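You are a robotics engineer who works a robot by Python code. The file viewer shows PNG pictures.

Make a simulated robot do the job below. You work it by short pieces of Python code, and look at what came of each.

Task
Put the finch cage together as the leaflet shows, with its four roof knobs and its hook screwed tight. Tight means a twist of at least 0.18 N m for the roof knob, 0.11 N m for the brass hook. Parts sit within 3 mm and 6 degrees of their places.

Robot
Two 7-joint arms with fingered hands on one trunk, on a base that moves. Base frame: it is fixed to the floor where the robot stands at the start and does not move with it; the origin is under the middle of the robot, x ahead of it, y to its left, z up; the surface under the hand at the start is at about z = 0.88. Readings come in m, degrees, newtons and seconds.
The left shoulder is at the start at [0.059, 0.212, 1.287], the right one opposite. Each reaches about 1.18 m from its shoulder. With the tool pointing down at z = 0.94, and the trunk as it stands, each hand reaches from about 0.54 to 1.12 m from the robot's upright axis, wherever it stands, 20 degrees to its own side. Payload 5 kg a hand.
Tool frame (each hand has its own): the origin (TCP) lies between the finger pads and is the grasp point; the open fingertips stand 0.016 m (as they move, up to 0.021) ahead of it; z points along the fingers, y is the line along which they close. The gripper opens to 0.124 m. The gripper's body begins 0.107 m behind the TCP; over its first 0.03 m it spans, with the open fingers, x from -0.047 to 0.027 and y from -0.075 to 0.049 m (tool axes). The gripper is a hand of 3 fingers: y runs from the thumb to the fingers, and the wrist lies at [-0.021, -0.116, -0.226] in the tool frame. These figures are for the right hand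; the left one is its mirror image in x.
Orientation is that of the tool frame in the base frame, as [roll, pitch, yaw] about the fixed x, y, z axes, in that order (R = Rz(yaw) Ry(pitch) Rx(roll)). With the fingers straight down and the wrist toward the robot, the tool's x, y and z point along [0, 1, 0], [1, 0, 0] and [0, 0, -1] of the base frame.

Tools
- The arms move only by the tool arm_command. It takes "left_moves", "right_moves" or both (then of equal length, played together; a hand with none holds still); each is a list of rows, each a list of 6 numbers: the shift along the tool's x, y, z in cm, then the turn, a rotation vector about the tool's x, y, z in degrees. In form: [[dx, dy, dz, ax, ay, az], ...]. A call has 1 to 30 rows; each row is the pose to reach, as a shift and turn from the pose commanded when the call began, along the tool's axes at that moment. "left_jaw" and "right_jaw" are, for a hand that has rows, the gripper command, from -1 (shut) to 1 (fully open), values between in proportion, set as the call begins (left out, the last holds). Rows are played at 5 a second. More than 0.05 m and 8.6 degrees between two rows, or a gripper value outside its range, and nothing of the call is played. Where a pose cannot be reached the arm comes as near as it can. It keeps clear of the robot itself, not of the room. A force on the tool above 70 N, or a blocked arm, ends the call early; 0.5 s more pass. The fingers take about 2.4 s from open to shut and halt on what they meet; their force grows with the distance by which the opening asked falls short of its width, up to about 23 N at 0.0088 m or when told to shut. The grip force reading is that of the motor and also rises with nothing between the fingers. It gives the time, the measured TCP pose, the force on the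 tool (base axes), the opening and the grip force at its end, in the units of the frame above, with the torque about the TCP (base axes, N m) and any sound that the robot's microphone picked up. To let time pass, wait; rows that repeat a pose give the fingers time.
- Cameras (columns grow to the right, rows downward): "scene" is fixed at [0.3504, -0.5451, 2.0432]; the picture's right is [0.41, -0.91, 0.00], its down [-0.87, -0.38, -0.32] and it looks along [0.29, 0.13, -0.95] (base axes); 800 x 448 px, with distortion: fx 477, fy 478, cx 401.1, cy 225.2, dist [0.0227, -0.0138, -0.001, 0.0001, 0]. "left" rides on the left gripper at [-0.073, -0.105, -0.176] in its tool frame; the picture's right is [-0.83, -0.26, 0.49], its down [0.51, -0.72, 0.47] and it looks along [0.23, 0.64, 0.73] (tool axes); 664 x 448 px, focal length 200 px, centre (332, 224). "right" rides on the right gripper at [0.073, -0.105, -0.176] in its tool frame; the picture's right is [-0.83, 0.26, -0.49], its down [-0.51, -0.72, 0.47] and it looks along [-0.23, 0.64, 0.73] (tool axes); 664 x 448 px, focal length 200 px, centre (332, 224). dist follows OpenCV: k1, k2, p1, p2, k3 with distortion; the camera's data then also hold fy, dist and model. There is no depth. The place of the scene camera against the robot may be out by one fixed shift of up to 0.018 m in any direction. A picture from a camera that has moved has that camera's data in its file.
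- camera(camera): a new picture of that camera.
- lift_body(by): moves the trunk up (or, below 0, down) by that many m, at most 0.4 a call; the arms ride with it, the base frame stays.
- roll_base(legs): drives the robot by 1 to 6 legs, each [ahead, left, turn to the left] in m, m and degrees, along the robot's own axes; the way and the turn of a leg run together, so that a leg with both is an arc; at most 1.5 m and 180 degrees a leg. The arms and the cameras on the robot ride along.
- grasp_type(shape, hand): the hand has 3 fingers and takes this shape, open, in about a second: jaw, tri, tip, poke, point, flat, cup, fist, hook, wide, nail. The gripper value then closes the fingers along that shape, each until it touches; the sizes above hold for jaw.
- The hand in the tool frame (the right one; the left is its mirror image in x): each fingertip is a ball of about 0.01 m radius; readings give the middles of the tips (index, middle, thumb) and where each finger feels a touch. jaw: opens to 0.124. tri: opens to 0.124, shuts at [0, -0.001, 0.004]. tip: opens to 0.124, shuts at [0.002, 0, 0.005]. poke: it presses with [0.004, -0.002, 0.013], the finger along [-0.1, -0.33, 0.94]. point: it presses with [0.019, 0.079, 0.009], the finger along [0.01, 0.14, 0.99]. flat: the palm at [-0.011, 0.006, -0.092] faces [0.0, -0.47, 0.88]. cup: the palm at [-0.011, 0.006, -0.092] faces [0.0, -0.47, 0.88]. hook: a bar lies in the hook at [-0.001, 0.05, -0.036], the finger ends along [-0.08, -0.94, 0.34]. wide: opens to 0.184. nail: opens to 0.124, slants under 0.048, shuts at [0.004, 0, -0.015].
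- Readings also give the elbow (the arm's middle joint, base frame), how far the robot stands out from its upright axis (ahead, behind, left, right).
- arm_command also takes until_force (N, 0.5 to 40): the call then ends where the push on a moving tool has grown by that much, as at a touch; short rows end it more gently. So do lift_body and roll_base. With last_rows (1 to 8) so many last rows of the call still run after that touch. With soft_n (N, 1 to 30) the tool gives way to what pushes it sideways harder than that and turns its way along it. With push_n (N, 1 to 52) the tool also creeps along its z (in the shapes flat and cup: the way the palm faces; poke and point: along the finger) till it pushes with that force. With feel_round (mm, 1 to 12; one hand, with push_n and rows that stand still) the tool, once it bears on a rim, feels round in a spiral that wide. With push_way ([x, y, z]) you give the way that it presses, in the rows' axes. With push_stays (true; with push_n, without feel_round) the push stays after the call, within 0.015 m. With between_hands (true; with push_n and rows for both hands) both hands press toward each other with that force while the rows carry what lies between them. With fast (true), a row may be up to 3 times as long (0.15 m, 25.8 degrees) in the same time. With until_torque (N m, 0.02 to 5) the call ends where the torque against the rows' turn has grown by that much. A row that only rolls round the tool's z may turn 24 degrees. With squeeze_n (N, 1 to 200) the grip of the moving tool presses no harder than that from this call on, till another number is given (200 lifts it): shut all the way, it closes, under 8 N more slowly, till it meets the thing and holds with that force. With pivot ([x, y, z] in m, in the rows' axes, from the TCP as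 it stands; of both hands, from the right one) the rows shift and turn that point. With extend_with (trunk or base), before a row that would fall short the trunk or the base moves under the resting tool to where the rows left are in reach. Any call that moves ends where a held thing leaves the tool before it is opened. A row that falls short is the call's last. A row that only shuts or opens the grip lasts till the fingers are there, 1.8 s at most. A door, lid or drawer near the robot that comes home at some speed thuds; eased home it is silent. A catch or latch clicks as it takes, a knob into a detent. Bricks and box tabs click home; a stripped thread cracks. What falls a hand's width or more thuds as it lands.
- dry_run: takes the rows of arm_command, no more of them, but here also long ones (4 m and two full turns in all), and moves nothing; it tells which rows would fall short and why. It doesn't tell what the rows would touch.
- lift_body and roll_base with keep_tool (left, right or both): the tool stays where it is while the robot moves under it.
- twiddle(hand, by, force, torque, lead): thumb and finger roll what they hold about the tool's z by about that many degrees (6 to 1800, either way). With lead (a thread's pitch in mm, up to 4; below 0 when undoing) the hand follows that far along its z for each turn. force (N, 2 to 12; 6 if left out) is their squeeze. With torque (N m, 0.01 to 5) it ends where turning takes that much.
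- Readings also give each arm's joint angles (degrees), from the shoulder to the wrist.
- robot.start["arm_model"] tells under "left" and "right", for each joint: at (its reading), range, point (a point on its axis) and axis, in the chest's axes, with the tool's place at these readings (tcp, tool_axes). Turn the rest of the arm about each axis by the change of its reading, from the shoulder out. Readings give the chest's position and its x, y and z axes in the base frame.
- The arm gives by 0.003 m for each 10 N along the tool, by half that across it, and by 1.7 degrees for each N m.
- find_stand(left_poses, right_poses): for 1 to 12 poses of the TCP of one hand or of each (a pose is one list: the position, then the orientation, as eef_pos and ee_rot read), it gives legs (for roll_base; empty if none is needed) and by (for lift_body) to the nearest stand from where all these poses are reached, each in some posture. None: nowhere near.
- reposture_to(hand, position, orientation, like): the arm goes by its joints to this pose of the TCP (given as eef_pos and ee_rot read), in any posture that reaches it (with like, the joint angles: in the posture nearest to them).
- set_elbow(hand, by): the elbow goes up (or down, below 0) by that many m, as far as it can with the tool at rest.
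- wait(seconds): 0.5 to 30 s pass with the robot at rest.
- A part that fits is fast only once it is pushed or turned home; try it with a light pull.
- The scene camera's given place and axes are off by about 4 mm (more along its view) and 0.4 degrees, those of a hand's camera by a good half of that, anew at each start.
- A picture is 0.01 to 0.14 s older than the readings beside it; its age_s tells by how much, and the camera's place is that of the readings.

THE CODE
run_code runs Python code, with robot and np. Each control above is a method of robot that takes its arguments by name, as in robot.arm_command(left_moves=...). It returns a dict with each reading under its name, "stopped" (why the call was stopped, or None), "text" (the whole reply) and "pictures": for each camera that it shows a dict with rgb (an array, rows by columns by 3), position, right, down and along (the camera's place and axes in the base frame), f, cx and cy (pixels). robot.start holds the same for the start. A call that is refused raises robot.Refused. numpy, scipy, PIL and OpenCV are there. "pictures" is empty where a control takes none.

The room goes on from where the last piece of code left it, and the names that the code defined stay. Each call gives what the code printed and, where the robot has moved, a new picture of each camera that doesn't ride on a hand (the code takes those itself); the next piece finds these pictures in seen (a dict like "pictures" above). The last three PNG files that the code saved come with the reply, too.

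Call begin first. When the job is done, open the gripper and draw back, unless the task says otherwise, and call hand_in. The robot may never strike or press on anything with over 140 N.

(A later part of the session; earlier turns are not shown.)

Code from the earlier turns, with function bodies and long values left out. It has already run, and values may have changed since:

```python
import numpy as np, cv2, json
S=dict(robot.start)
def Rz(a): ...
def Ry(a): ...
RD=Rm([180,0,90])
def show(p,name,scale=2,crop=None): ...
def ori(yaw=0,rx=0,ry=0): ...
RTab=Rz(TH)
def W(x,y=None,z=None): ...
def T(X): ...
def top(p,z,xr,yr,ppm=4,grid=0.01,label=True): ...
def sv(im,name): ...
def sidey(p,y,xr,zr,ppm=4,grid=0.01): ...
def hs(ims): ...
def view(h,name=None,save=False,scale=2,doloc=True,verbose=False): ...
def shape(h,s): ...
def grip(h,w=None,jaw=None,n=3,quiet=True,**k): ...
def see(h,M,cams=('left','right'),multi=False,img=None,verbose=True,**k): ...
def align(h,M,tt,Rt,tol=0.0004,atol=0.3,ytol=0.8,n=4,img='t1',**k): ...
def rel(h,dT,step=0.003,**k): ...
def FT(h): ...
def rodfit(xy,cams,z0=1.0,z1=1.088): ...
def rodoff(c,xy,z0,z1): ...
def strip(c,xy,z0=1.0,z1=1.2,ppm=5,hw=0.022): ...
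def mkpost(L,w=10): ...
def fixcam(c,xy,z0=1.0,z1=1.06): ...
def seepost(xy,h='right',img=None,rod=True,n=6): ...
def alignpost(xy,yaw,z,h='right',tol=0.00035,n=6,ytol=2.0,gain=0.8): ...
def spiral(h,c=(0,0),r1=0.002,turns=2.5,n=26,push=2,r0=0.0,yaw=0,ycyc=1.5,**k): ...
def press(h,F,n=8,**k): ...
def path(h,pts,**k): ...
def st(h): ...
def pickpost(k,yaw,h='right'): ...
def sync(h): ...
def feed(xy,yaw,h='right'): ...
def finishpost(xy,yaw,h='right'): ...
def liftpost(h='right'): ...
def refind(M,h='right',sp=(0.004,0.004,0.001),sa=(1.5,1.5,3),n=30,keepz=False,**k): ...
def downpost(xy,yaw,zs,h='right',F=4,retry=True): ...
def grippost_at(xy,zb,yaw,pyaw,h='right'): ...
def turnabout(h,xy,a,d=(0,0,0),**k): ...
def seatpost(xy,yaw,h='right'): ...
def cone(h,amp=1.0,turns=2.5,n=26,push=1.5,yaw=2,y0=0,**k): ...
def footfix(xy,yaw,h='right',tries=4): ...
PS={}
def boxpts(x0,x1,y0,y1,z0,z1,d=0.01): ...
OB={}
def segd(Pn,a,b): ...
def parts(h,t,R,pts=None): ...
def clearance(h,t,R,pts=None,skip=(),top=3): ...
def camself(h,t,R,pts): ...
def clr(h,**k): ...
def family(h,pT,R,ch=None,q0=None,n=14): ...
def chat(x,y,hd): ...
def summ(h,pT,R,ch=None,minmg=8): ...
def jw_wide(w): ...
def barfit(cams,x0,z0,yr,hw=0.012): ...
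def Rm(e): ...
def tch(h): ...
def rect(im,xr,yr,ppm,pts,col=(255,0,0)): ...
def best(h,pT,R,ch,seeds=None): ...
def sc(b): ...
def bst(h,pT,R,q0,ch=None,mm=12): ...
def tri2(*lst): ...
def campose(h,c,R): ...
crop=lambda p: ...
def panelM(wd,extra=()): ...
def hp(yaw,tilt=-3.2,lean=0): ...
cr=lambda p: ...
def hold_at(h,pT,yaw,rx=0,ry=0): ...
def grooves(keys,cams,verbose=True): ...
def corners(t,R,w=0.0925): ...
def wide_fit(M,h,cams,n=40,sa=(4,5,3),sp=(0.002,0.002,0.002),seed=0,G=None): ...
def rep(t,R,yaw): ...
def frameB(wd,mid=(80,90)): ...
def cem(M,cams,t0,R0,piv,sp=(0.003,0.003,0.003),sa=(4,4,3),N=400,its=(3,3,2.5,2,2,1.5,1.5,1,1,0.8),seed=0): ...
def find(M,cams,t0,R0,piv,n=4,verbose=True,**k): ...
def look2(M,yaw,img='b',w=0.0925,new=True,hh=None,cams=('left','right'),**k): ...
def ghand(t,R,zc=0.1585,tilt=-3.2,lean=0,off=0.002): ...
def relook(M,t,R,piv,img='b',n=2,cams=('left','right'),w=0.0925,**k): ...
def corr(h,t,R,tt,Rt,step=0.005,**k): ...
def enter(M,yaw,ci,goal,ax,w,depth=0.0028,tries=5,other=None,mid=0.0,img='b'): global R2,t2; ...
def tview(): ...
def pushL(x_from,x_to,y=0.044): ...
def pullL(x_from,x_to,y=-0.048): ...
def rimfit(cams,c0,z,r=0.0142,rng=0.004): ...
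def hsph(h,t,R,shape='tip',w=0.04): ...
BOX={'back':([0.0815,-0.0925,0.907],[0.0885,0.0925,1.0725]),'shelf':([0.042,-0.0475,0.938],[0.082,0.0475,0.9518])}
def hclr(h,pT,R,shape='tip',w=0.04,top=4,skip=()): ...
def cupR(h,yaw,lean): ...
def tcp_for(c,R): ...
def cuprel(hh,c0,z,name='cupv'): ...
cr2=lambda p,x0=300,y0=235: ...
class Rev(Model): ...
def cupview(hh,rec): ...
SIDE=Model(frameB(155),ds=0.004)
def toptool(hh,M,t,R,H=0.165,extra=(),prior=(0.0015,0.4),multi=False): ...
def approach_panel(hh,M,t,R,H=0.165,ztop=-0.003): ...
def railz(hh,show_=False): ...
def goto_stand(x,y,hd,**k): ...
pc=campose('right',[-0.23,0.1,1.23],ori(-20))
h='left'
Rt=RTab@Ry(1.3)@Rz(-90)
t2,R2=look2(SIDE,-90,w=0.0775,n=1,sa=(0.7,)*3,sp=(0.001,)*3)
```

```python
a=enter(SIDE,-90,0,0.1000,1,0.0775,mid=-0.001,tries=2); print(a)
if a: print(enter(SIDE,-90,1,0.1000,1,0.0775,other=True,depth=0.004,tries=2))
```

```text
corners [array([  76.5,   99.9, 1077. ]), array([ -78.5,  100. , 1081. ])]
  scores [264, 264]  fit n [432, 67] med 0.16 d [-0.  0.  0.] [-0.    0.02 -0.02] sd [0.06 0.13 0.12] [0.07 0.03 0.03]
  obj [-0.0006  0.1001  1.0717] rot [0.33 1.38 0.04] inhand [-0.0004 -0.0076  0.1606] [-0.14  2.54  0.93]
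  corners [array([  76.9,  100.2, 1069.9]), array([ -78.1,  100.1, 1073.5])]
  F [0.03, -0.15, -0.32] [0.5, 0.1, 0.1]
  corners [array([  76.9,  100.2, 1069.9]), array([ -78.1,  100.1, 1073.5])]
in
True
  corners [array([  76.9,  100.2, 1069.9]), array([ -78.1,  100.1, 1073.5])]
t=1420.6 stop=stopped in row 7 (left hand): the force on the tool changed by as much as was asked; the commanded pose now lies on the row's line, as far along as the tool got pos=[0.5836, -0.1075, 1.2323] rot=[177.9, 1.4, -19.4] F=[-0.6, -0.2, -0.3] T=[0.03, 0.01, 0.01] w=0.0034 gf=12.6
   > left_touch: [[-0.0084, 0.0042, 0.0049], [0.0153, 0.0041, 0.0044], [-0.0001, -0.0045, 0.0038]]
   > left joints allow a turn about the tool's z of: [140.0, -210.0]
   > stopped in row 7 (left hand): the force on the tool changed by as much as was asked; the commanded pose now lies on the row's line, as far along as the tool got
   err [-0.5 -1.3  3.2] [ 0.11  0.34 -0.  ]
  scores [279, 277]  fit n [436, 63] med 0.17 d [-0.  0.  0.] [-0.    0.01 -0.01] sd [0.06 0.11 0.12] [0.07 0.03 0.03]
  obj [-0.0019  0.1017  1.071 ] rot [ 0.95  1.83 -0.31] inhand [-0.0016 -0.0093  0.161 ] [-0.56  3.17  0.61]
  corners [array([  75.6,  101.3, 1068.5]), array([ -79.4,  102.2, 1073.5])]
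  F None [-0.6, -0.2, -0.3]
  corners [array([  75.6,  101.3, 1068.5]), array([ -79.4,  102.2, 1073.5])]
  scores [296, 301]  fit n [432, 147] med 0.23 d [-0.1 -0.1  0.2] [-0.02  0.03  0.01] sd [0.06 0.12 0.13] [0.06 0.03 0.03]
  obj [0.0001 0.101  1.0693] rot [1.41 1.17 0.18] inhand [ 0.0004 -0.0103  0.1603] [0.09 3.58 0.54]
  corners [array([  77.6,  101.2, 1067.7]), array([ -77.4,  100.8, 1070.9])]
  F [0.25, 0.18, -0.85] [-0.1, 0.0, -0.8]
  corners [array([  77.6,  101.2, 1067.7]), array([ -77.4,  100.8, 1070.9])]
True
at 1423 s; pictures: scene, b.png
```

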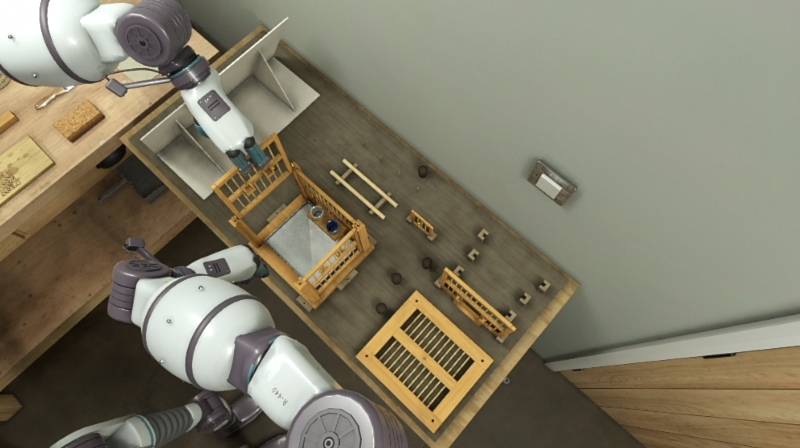

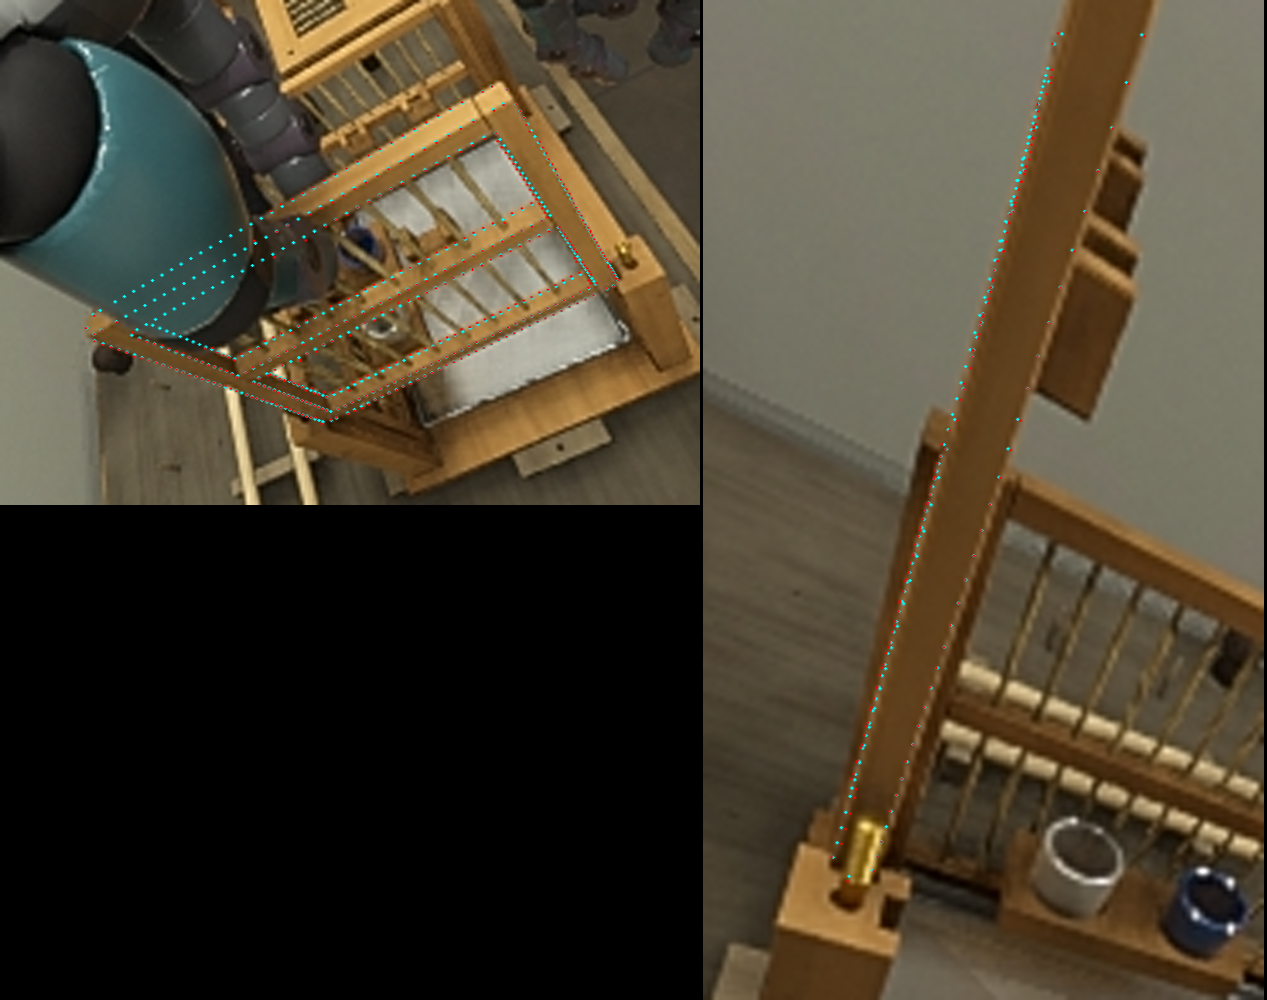

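```python
r=corr(h,t2,R2,W(-0.0005,0.1005,1.055),RTab@Rz(-90),until_force=3)
t2,R2=look2(SIDE,-90,w=0.0775,n=1,sa=(0.7,)*3,sp=(0.001,)*3,img=None); print(S['left_wrist_force'])
if not r['stopped']:
    r=corr(h,t2,R2,W(-0.0003,0.1002,0.985),RTab@Rz(-90),until_force=3)
    t2,R2=look2(SIDE,-90,w=0.0775,n=1,sa=(0.7,)*3,sp=(0.001,)*3); print(S['left_wrist_force'])
st('left'); clr('left')
```

```text
scores [263, 263]  fit n [428, 69] med 0.18 d [-0.  -0.1  0. ] [-0.02  0.01  0.  ] sd [0.06 0.14 0.12] [0.07 0.03 0.03]
  obj [-0.002   0.1004  1.0549] rot [-0.3   0.71  0.48] inhand [-0.0015 -0.0097  0.1597] [-0.63  3.25  0.86]
  corners [array([  75.5,  101.1, 1053.9]), array([ -79.6,   99.8, 1055.8])]
[-0.3, -0.3, -0.6]
  scores [284, 284]  fit n [413, 113] med 0.17 d [-0.  0. -0.] [-0.    0.    0.01] sd [0.07 0.13 0.11] [0.07 0.02 0.03]
  obj [0.0007 0.1004 0.9844] rot [0.02 0.06 0.03] inhand [-0.0014 -0.0094  0.1607] [-0.85  3.33  0.88]
  corners [array([ 78.3, 100.5, 984.4]), array([-76.8, 100.4, 984.5])]
[1.0, -0.5, -0.1]
left [0.0005 0.1007 1.1459] elbow [-0.31  0.53  1.38] [102.7, 74.0, -97.2, 109.7, 120.8, -59.1, -52.9] w 0.0048
  clear left [(0.136, 'fore', 'leaflet'), (0.142, 'palm', 'postFL'), (0.146, 'palm', 'postNL')] camself 0.031
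at 1428 s; pictures: scene, b.png
```

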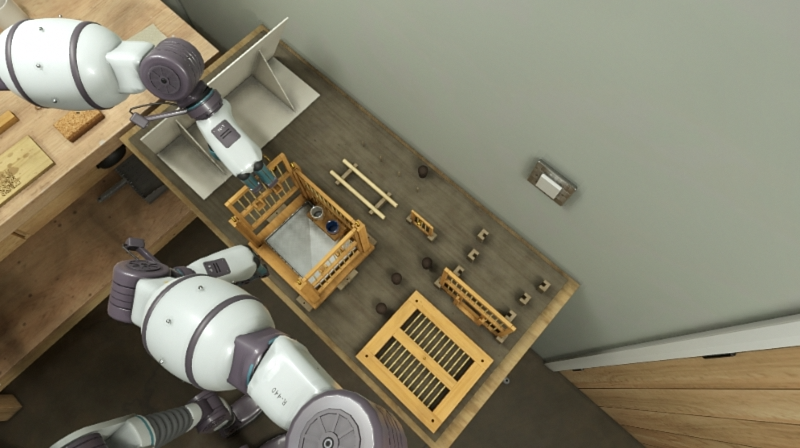

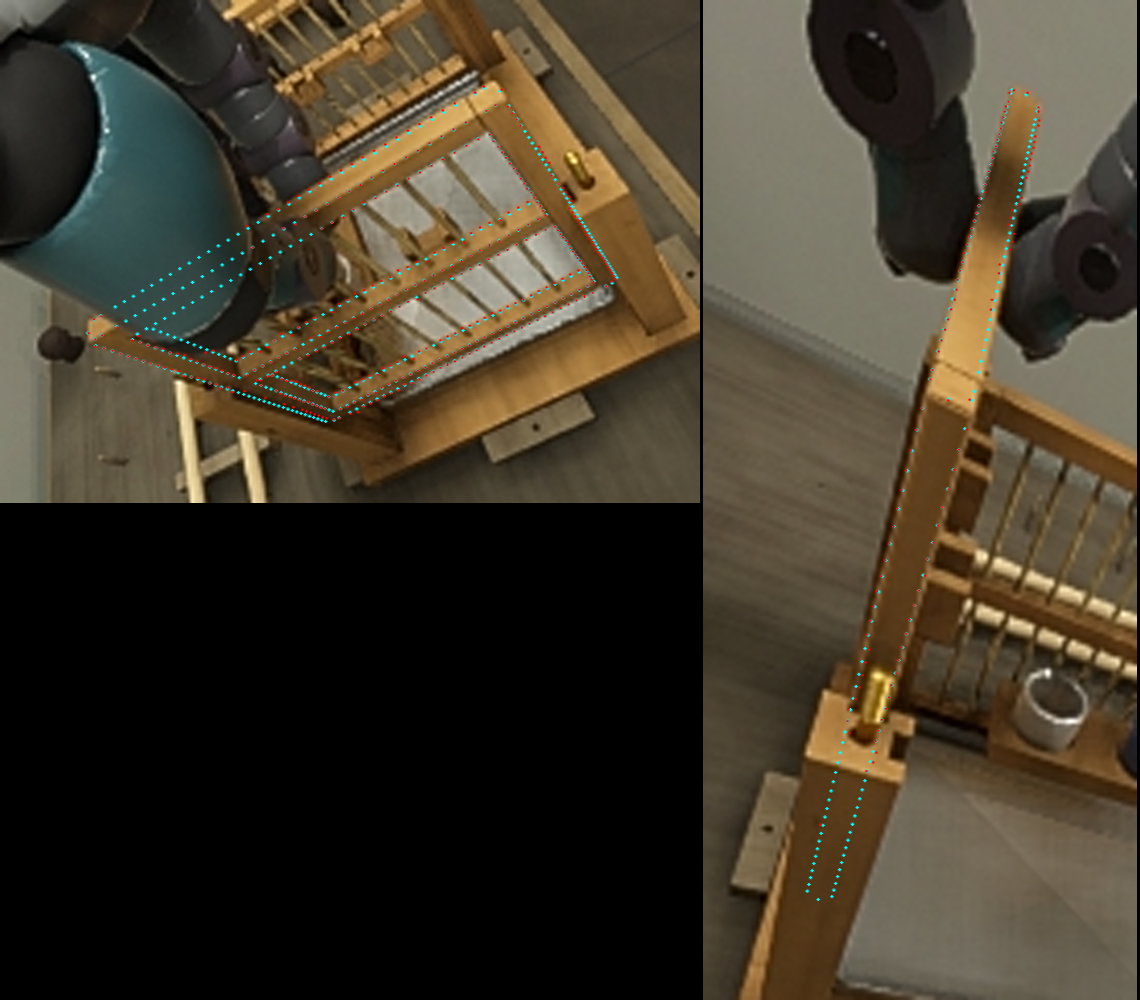

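```python
r=corr(h,t2,R2,W(-0.0002,0.1002,0.915),RTab@Rz(-90),until_force=3)
t2,R2=look2(SIDE,-90,w=0.0775,n=1,sa=(0.7,)*3,sp=(0.001,)*3,img=None); print(S['left_wrist_force']); clr('left')
if not r['stopped']:
    r=rel(h,[0,0,0.9045-T(t2)[2]],step=0.0015,hold=3,until_force=2.5)
    t2,R2=look2(SIDE,-90,w=0.0775,n=1,sa=(0.7,)*3,sp=(0.001,)*3); print(S['left_wrist_force'])
clr('left')
```

```text
scores [231, 238]  fit n [359, 86] med 0.15 d [-0. -0. -0.] [-0.01  0.   -0.  ] sd [0.08 0.14 0.12] [0.07 0.03 0.04]
  obj [0.0007 0.0993 0.9155] rot [-0.18  0.12  0.08] inhand [-0.0014 -0.0091  0.1605] [-0.96  3.07  0.95]
  corners [array([ 78.2,  99.4, 915.4]), array([-76.9,  99.2, 915.6])]
[0.6, 0.1, -0.2]
  clear left [(0.084, 'fore', 'leaflet'), (0.086, 'palm', 'postFL'), (0.092, 'palm', 'postNL')] camself 0.038
t=1433.7 stop=stopped in row 8 (left hand): the force on the tool changed by as much as was asked; the commanded pose now lies on the row's line, as far along as the tool got pos=[0.5806, -0.1049, 1.0678] rot=[176.9, -0.9, -19.3] F=[0.1, 1.2, -0.1] T=[0.0, 0.01, 0.01] w=0.0044 gf=12.7
   > left_touch: [[-0.0086, 0.0033, 0.0045], [0.0149, 0.0038, 0.0046], [0.0007, -0.0043, 0.004]]
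   > left joints allow a turn about the tool's z of: [150.0, -190.0]
   > stopped in row 8 (left hand): the force on the tool changed by as much as was asked; the commanded pose now lies on the row's line, as far along as the tool got
   err [ 1.3 -0.2  4. ] [ 0.   -0.38  0.01]
  scores [216, 237]  fit n [366, 83] med 0.16 d [ 0.  0. -0.] [-0. -0.  0.] sd [0.07 0.14 0.12] [0.07 0.03 0.05]
  obj [-0.0005  0.0993  0.9072] rot [ 0.   -0.    0.15] inhand [-0.0014 -0.0096  0.1608] [-0.91  3.29  1.03]
  corners [array([ 77. ,  99.5, 907.2]), array([-78.1,  99.1, 907.2])]
[0.1, 1.2, -0.1]
  clear left [(0.078, 'fore', 'leaflet'), (0.081, 'palm', 'postFL'), (0.086, 'palm', 'postNL')] camself 0.039
at 1434 s; pictures: scene, b.png
```

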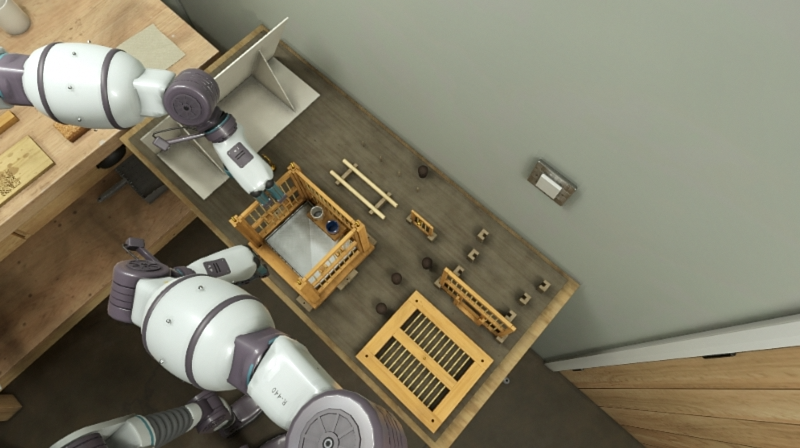

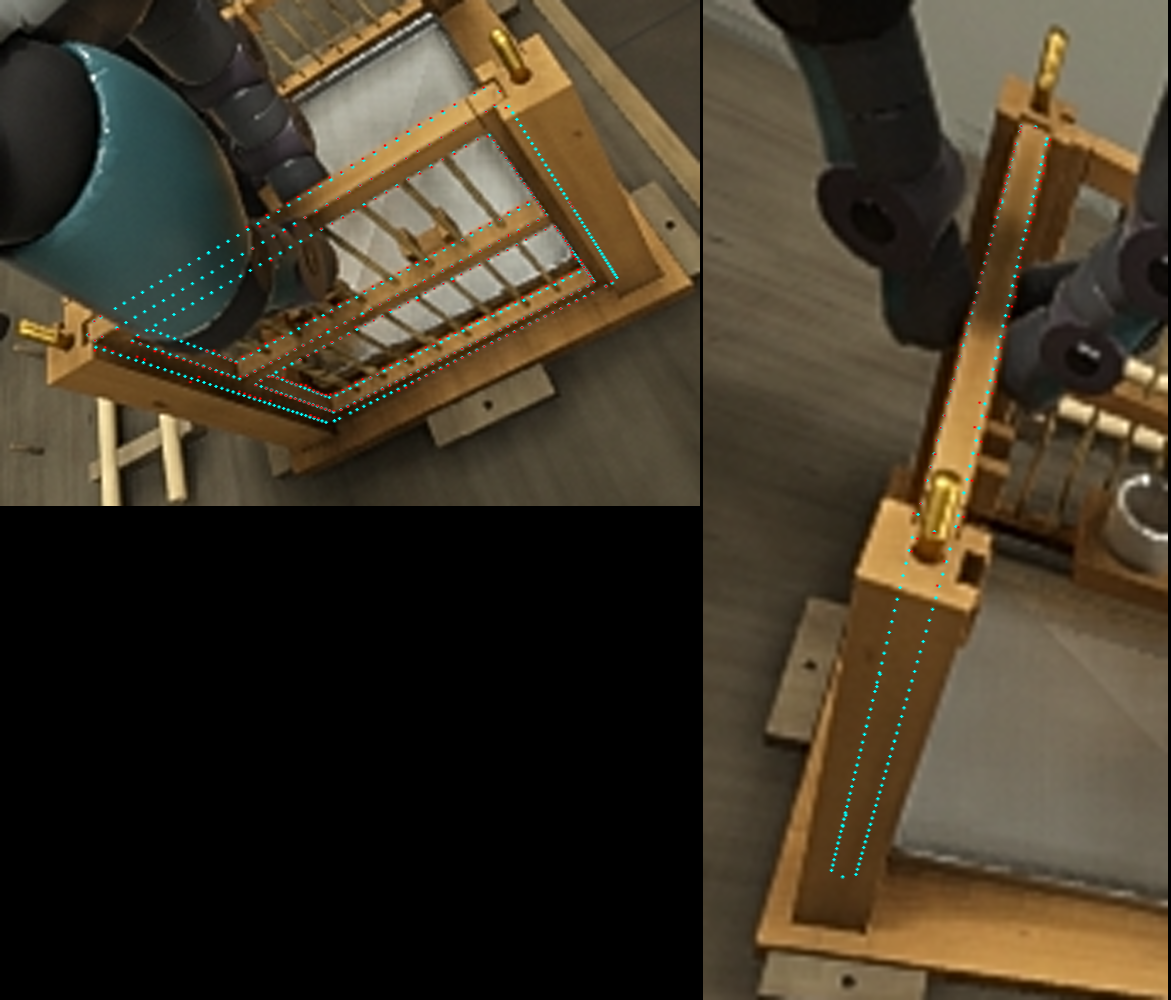

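```python
sync(h)
grip(h,0.022,n=5,squeeze_n=200); print(S['left_gripper_width'])
r=rel(h,[0,0,0.03],step=0.006,hold=1,quiet=True,until_force=4)
r=rel(h,[0,0,0.06],step=0.02,hold=2,quiet=True)
OB['sideL']=np.array([[x,0.1,z] for x in np.arange(-0.078,0.079,0.012) for z in np.linspace(0.91,1.072,10)])
BOX['sideL']=([-0.0775,0.0965,0.907],[0.0775,0.1035,1.0725])
a=view('left','cr1'); b=view('right','cr2'); show(a,'a',2); show(b,'b',2)
```

```text
0.0208
at 1439 s; pictures: scene, a.png, b.png
```

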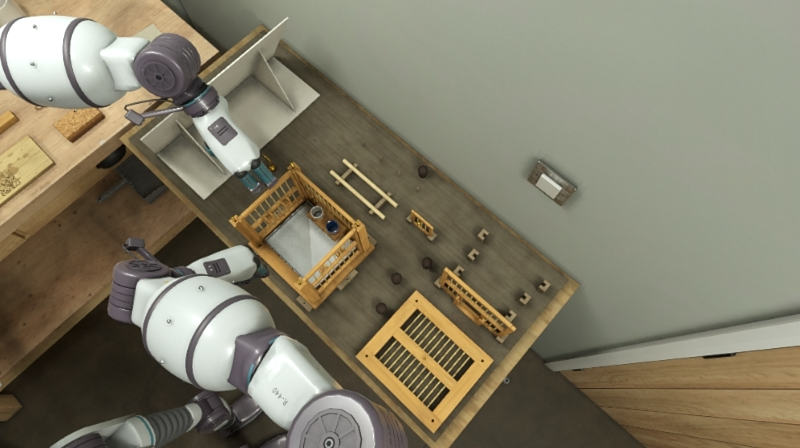

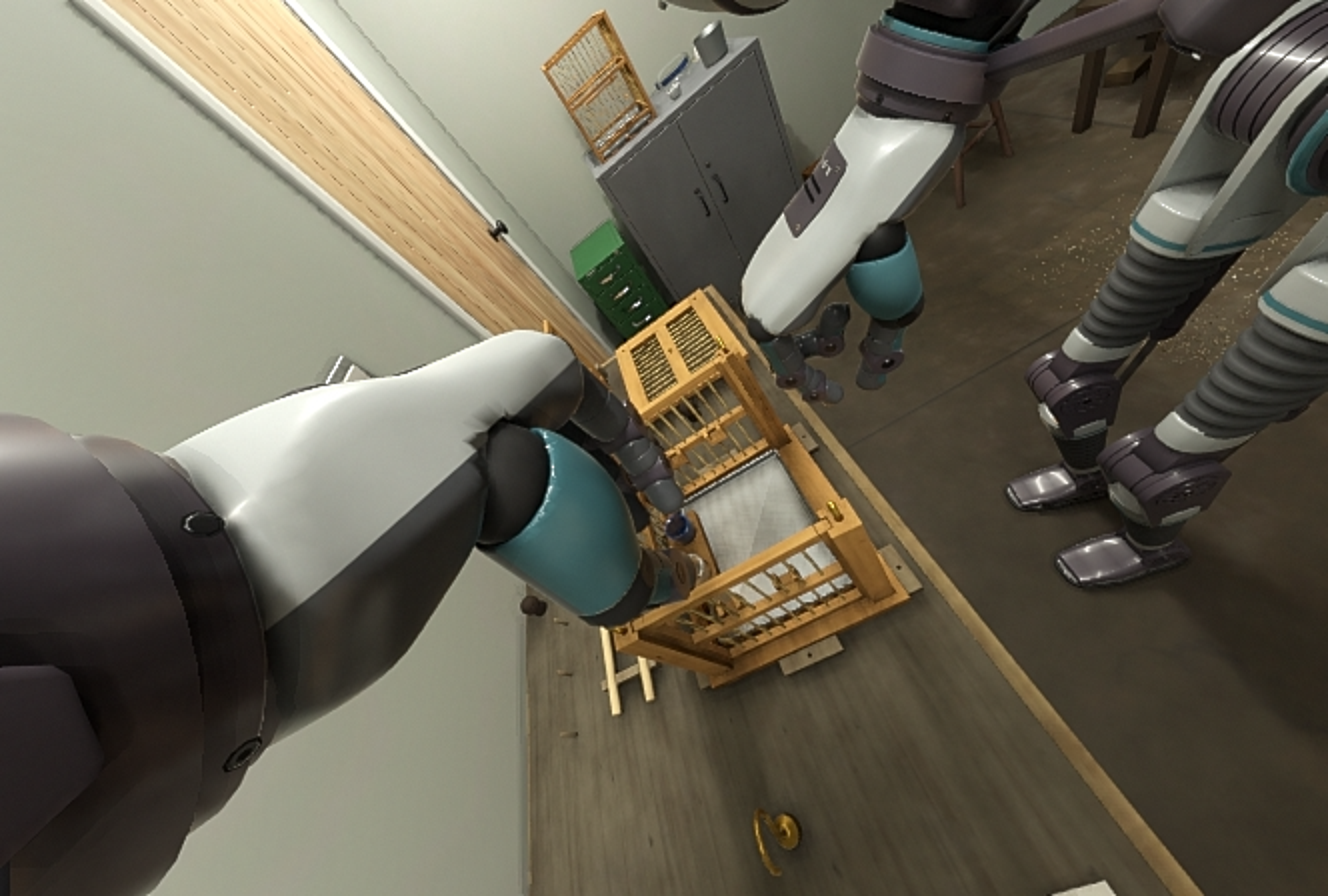

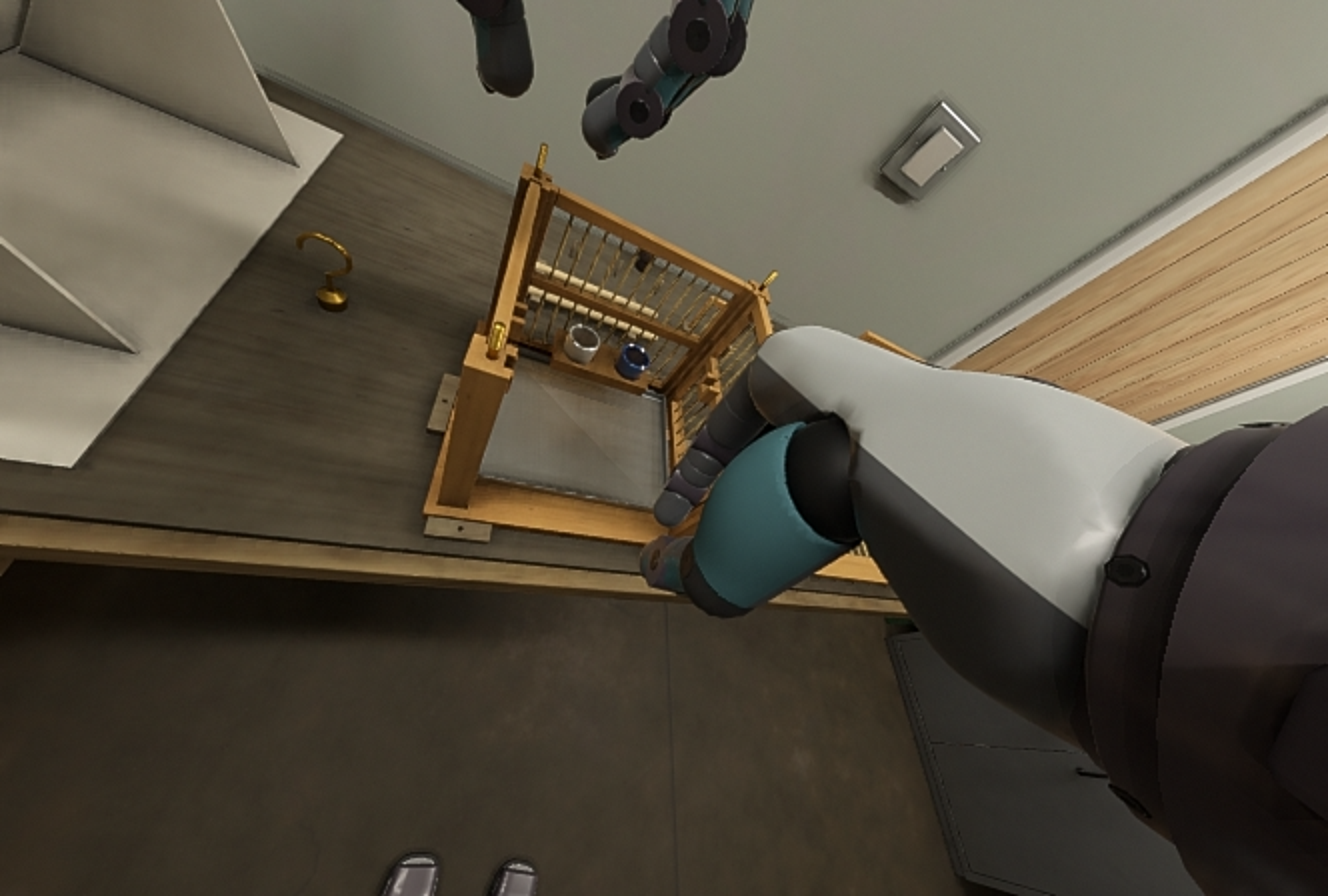

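```python
r=path('left',[([0,0.12,1.25],ori(-85)),([-0.03,0.27,1.3],ori(-50))]); st('left'); clr('left')
for pT,R in [([-0.03,-0.03,1.06],ori(0)),([0.0,-0.02,1.03],ori(20))]:
    print(hclr('right',pT,R,'tip',0.012), summ('right',pT,R))
```

```text
left [-0.0307  0.2708  1.3004] elbow [-0.45  0.59  1.38] [112.3, 92.6, -84.5, 115.5, 107.0, -72.2, -13.6] w 0.0206
  clear left [(0.222, 'palm', 'leaflet'), (0.266, 'wrist', 'leaflet'), (0.277, 'fore', 'leaflet')] camself 0.061
[(0.0455, 'middle', 'sideR'), (0.0507, 'thumb', 'NR'), (0.0556, 'thumb', 'sideR'), (0.058, 'index', 'sideR')] elbow z 1.08..1.6 best (1.37, 29, 4, (0.079, 'palm', 'sideR'), 0.161)
[(0.0299, 'middle', 'back'), (0.0345, 'index', 'back'), (0.0509, 'thumb', 'sideR'), (0.0524, 'thumb', 'NR')] elbow z 1.02..1.57 best (1.21, 35, 4, (0.05, 'palm', 'backc'), 0.144)
at 1442 s; pictures: scene
```

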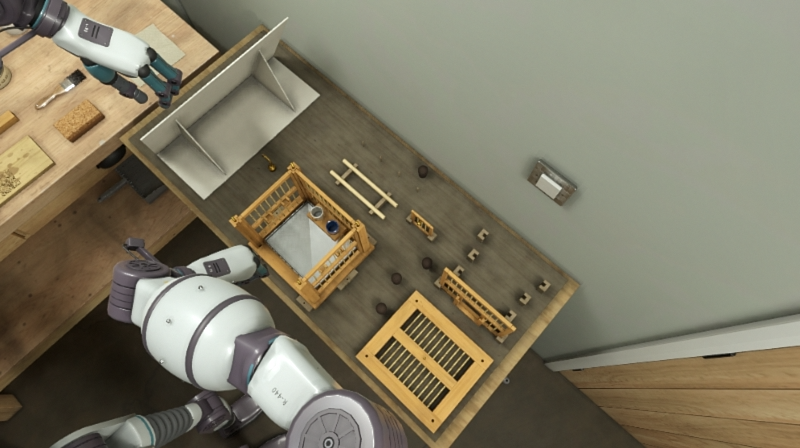

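```python
h='right'
r=path(h,[([-0.1,0,1.06],ori(0)),([-0.02,-0.02,1.04],ori(20))],step=0.02,until_force=5); st(h); clr(h)
a=view(h,'cr3'); print(a.get('nloc'),T(a['position']))
r=path(h,[([-0.01,-0.02,1.03],ori(50))],step=0.02,until_force=5); st(h); clr(h)
b=view(h,'cr4'); print(b.get('nloc'),T(b['position']))
show(b,'a',2)
sv(np.vstack([sidey(p,0.0895,(-0.05,0.05),(0.97,1.02),10,0.01) for p in (a,b)]),'b')
```

```text
right [-0.0189 -0.0191  1.042 ] elbow [-0.21 -0.48  1.45] [108.5, 14.7, -114.7, 111.6, 51.2, -54.5, 83.4] w 0.012
  clear right [(0.07, 'palm', 'backc'), (0.076, 'palm', 'sideR'), (0.078, 'palm', 'postNR')] camself 0.158
3 [-0.1416  0.0131  1.2163]
right [-0.0106 -0.0191  1.0314] elbow [-0.22 -0.48  1.48] [112.3, 14.9, -121.9, 105.5, 67.8, -28.2, 45.6] w 0.012
  clear right [(0.062, 'palm', 'backc'), (0.073, 'wrist', 'postNR'), (0.074, 'palm', 'postNR')] camself 0.132
3 [-0.1338 -0.0522  1.2057]
at 1449 s; pictures: scene, a.png, b.png
```

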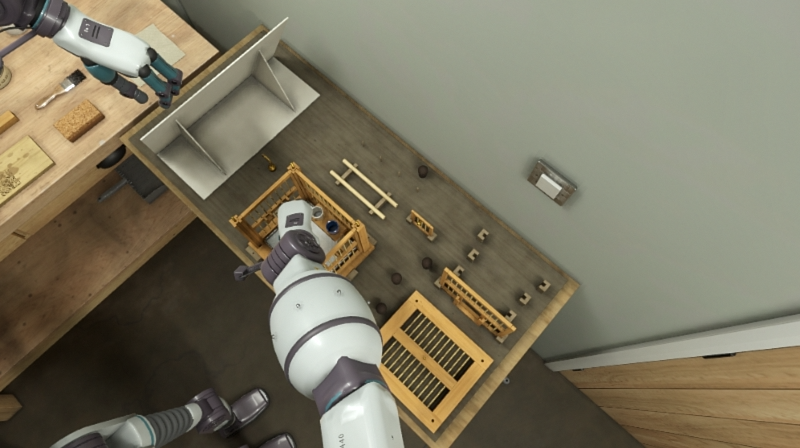

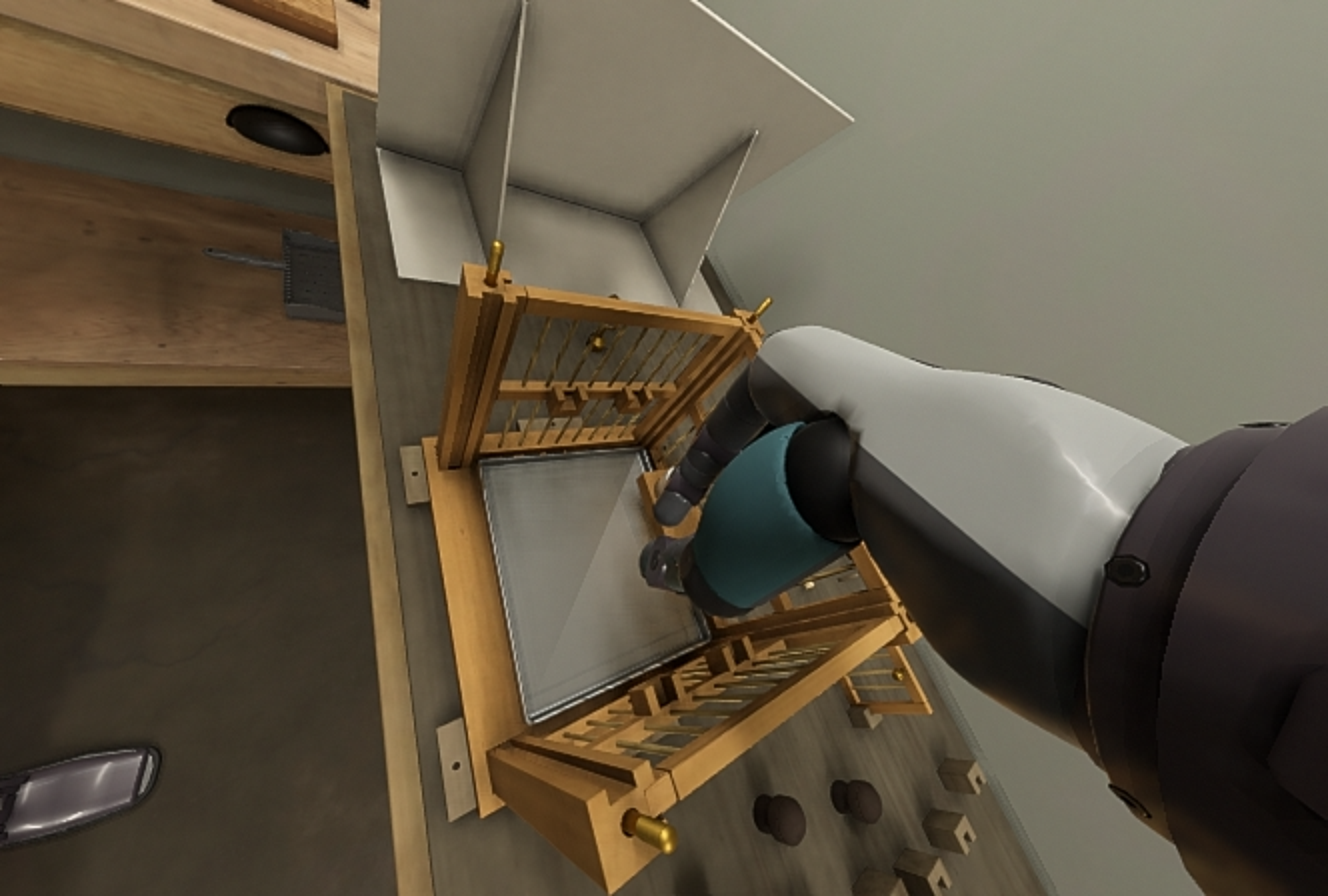

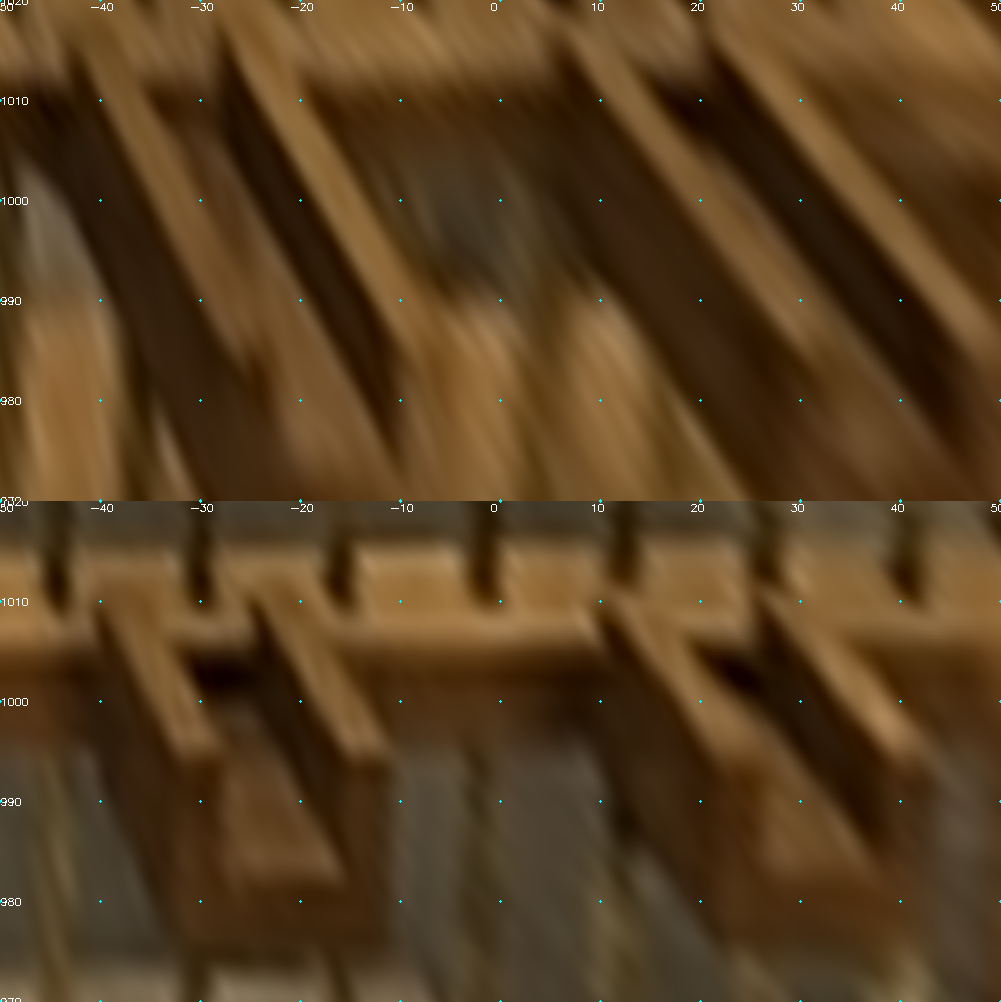

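```python
sv(np.vstack([sidey(b,0.0845,(-0.05,0.05),(0.975,1.015),10,0.005),sidey(a,0.0845,(-0.05,0.05),(0.975,1.015),10,0.005)]),'a')
sv(hs([top(p,1.002,(-0.05,0.05),yr,10,0.005) for p,yr in ((a,(0.075,0.105)),(b,(0.075,0.105)),(a,(-0.105,-0.075)),(b,(-0.105,-0.075)))]),'b')
```

```text
at 1449 s; pictures: a.png, b.png
```

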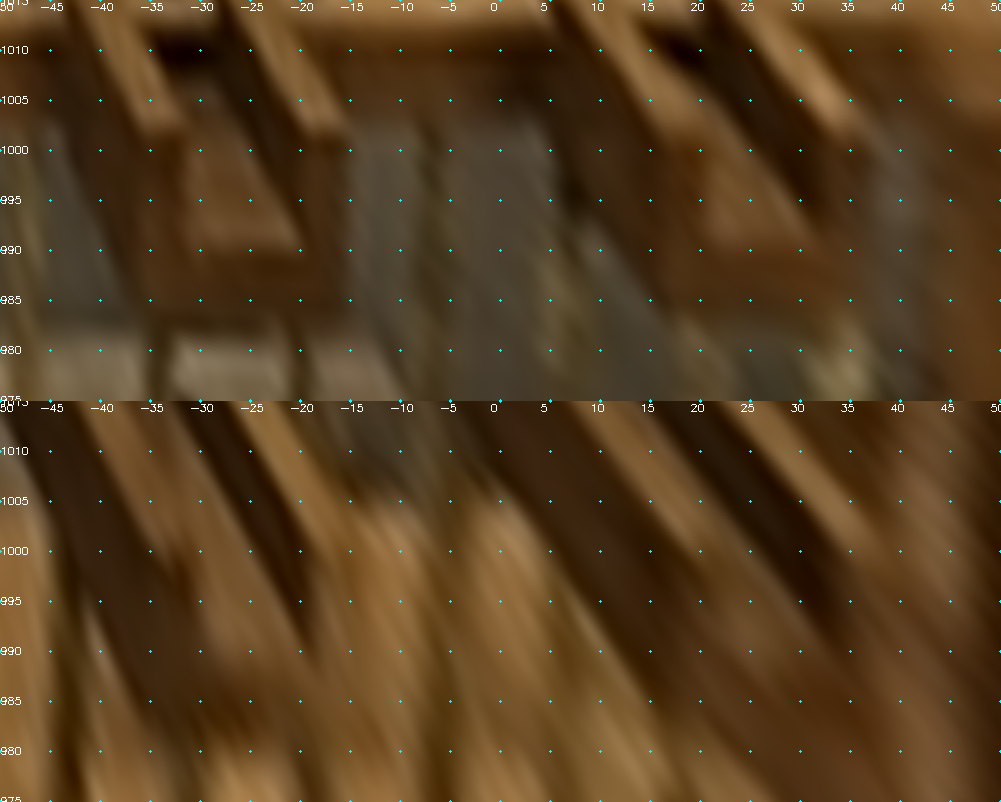

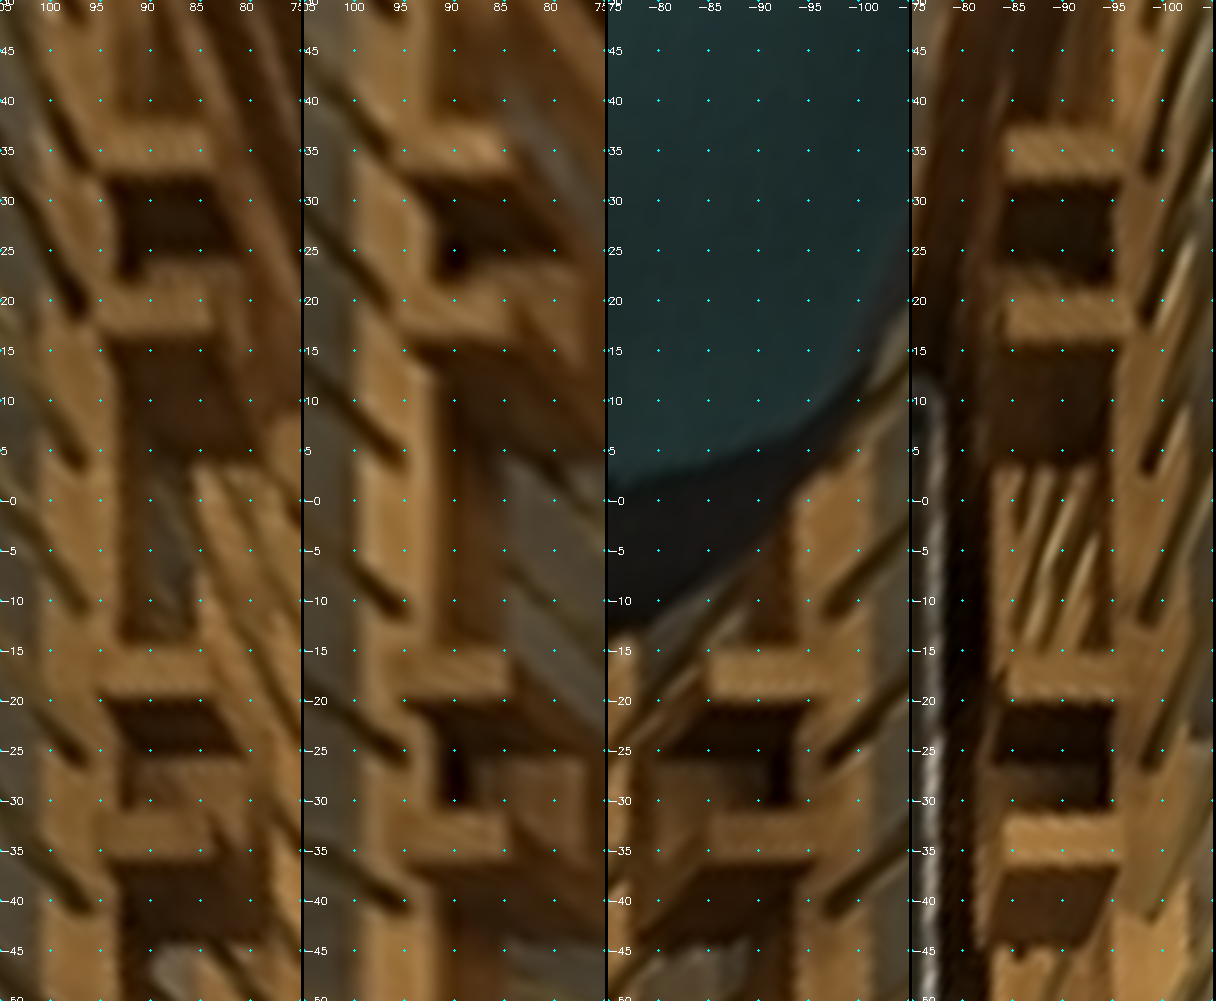

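```python
for x in (0.2173,0.1726):
  for lean in (0,10,15,20,25):
    R=RTab@Ry(lean)@RD
    for y in (0.01,-0.02):
        pT=tcp_for([x,y,0.9087],R); print(x,lean,y,hclr('right',pT,R,'jaw',0.02,top=3))
```

```text
0.2173 0 0.01 [(-0.0018, 'cam', 'rodFL'), (0.0009, 'cam', 'FL'), (0.0023, 'wrist', 'back')]
0.2173 0 -0.02 [(0.0023, 'wrist', 'back'), (0.0046, 'cam', 'back'), (0.0141, 'wrist', 'rodFR')]
0.2173 10 0.01 [(0.0321, 'cam', 'rodFL'), (0.0352, 'cam', 'FL'), (0.0382, 'wrist', 'back')]
0.2173 10 -0.02 [(0.0382, 'wrist', 'back'), (0.0407, 'cam', 'back'), (0.0409, 'wrist', 'rodFR')]
0.2173 15 0.01 [(0.0507, 'cam', 'rodFL'), (0.0531, 'cam', 'FL'), (0.0563, 'wrist', 'back')]
0.2173 15 -0.02 [(0.0563, 'wrist', 'back'), (0.0577, 'wrist', 'rodFR'), (0.0588, 'cam', 'back')]
0.2173 20 0.01 [(0.0695, 'cam', 'rodFL'), (0.0709, 'cam', 'FL'), (0.0725, 'index', 'wall')]
0.2173 20 -0.02 [(0.0725, 'index', 'wall'), (0.0725, 'middle', 'wall'), (0.0744, 'wrist', 'back')]
0.2173 25 0.01 [(0.0655, 'index', 'wall'), (0.0655, 'middle', 'wall'), (0.0703, 'palmA', 'wall')]
0.2173 25 -0.02 [(0.0655, 'index', 'wall'), (0.0655, 'middle', 'wall'), (0.0703, 'palmA', 'wall')]
0.1726 0 0.01 [(-0.0245, 'wrist', 'back'), (0.0017, 'cam', 'rodFL'), (0.0017, 'cam', 'sideL')]
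0.1726 0 -0.02 [(-0.0245, 'wrist', 'back'), (0.0042, 'cam', 'back'), (0.0116, 'wrist', 'rodFR')]
0.1726 10 0.01 [(-0.0028, 'cam', 'rodFL'), (0.0051, 'wrist', 'back'), (0.0151, 'cam', 'FL')]
0.1726 10 -0.02 [(0.0051, 'wrist', 'back'), (0.0163, 'cam', 'back'), (0.0214, 'wrist', 'rodFR')]
0.1726 15 0.01 [(0.0117, 'cam', 'rodFL'), (0.0209, 'wrist', 'back'), (0.0244, 'cam', 'FL')]
0.1726 15 -0.02 [(0.0209, 'wrist', 'back'), (0.0279, 'cam', 'back'), (0.0301, 'cam', 'rodFL')]
0.1726 20 0.01 [(0.0287, 'cam', 'rodFL'), (0.0369, 'wrist', 'back'), (0.0373, 'cam', 'FL')]
0.1726 20 -0.02 [(0.0369, 'wrist', 'back'), (0.042, 'cam', 'back'), (0.0426, 'cam', 'rodFL')]
0.1726 25 0.01 [(0.0464, 'cam', 'rodFL'), (0.0491, 'thumb', 'back'), (0.0519, 'cam', 'FL')]
0.1726 25 -0.02 [(0.0491, 'thumb', 'back'), (0.0528, 'wrist', 'back'), (0.0556, 'thumb', 'shelf')]
at 1449 s; pictures: none, as the robot has not moved
```

```python
def Rl(lean,yaw=0): return RTab@Rz(yaw)@Ry(lean)@RD
for x,ln in ((0.2173,10),(0.1726,15)):
    print(summ('right',tcp_for([x,-0.01,0.911],Rl(ln)),Rl(ln)))
print(summ('right',[0.026,-0.01,0.998],Rl(-25)))
r=path(h,[([-0.02,-0.02,1.05],ori(25)),([-0.02,-0.02,1.16],ori(10))],step=0.02); st(h)
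shape(h,'jaw'); grip(h,0.02,n=3,squeeze_n=200)
r=path(h,[([0.2,-0.02,1.16],Rl(10)),([0.21,-0.01,1.02],Rl(15))],step=0.025,until_force=5); st(h); clr(h)
a=view(h,'pe1'); print(a.get('nloc')); show(a,'a',2)
```

```text
elbow z 1.15..1.38 best (1.23, 18, 2, (0.024, 'fore1', 'postFR'), 0.141)
elbow z 1.15..1.4 best (1.15, 18, 2, (0.011, 'wrist', 'backc'), 0.13)
elbow z 1.03..1.46 best (1.31, 32, 6, (0.035, 'wrist', 'postNR'), 0.161)
right [-0.0202 -0.0209  1.1604] elbow [-0.23 -0.47  1.53] [117.9, 14.9, -109.0, 113.4, 63.9, -62.8, 87.3] w 0.012
right [ 0.2117 -0.0111  1.0211] elbow [-0.17 -0.32  1.33] [92.6, -3.7, -95.9, 54.0, 72.3, -67.8, 50.5] w 0.02
  clear right [(np.float64(0.079), 'palm', 'wall'), (0.114, 'wrist', 'postFR'), (0.119, 'wrist', 'backc')] camself 0.14
3
at 1471 s; pictures: scene, a.png
```

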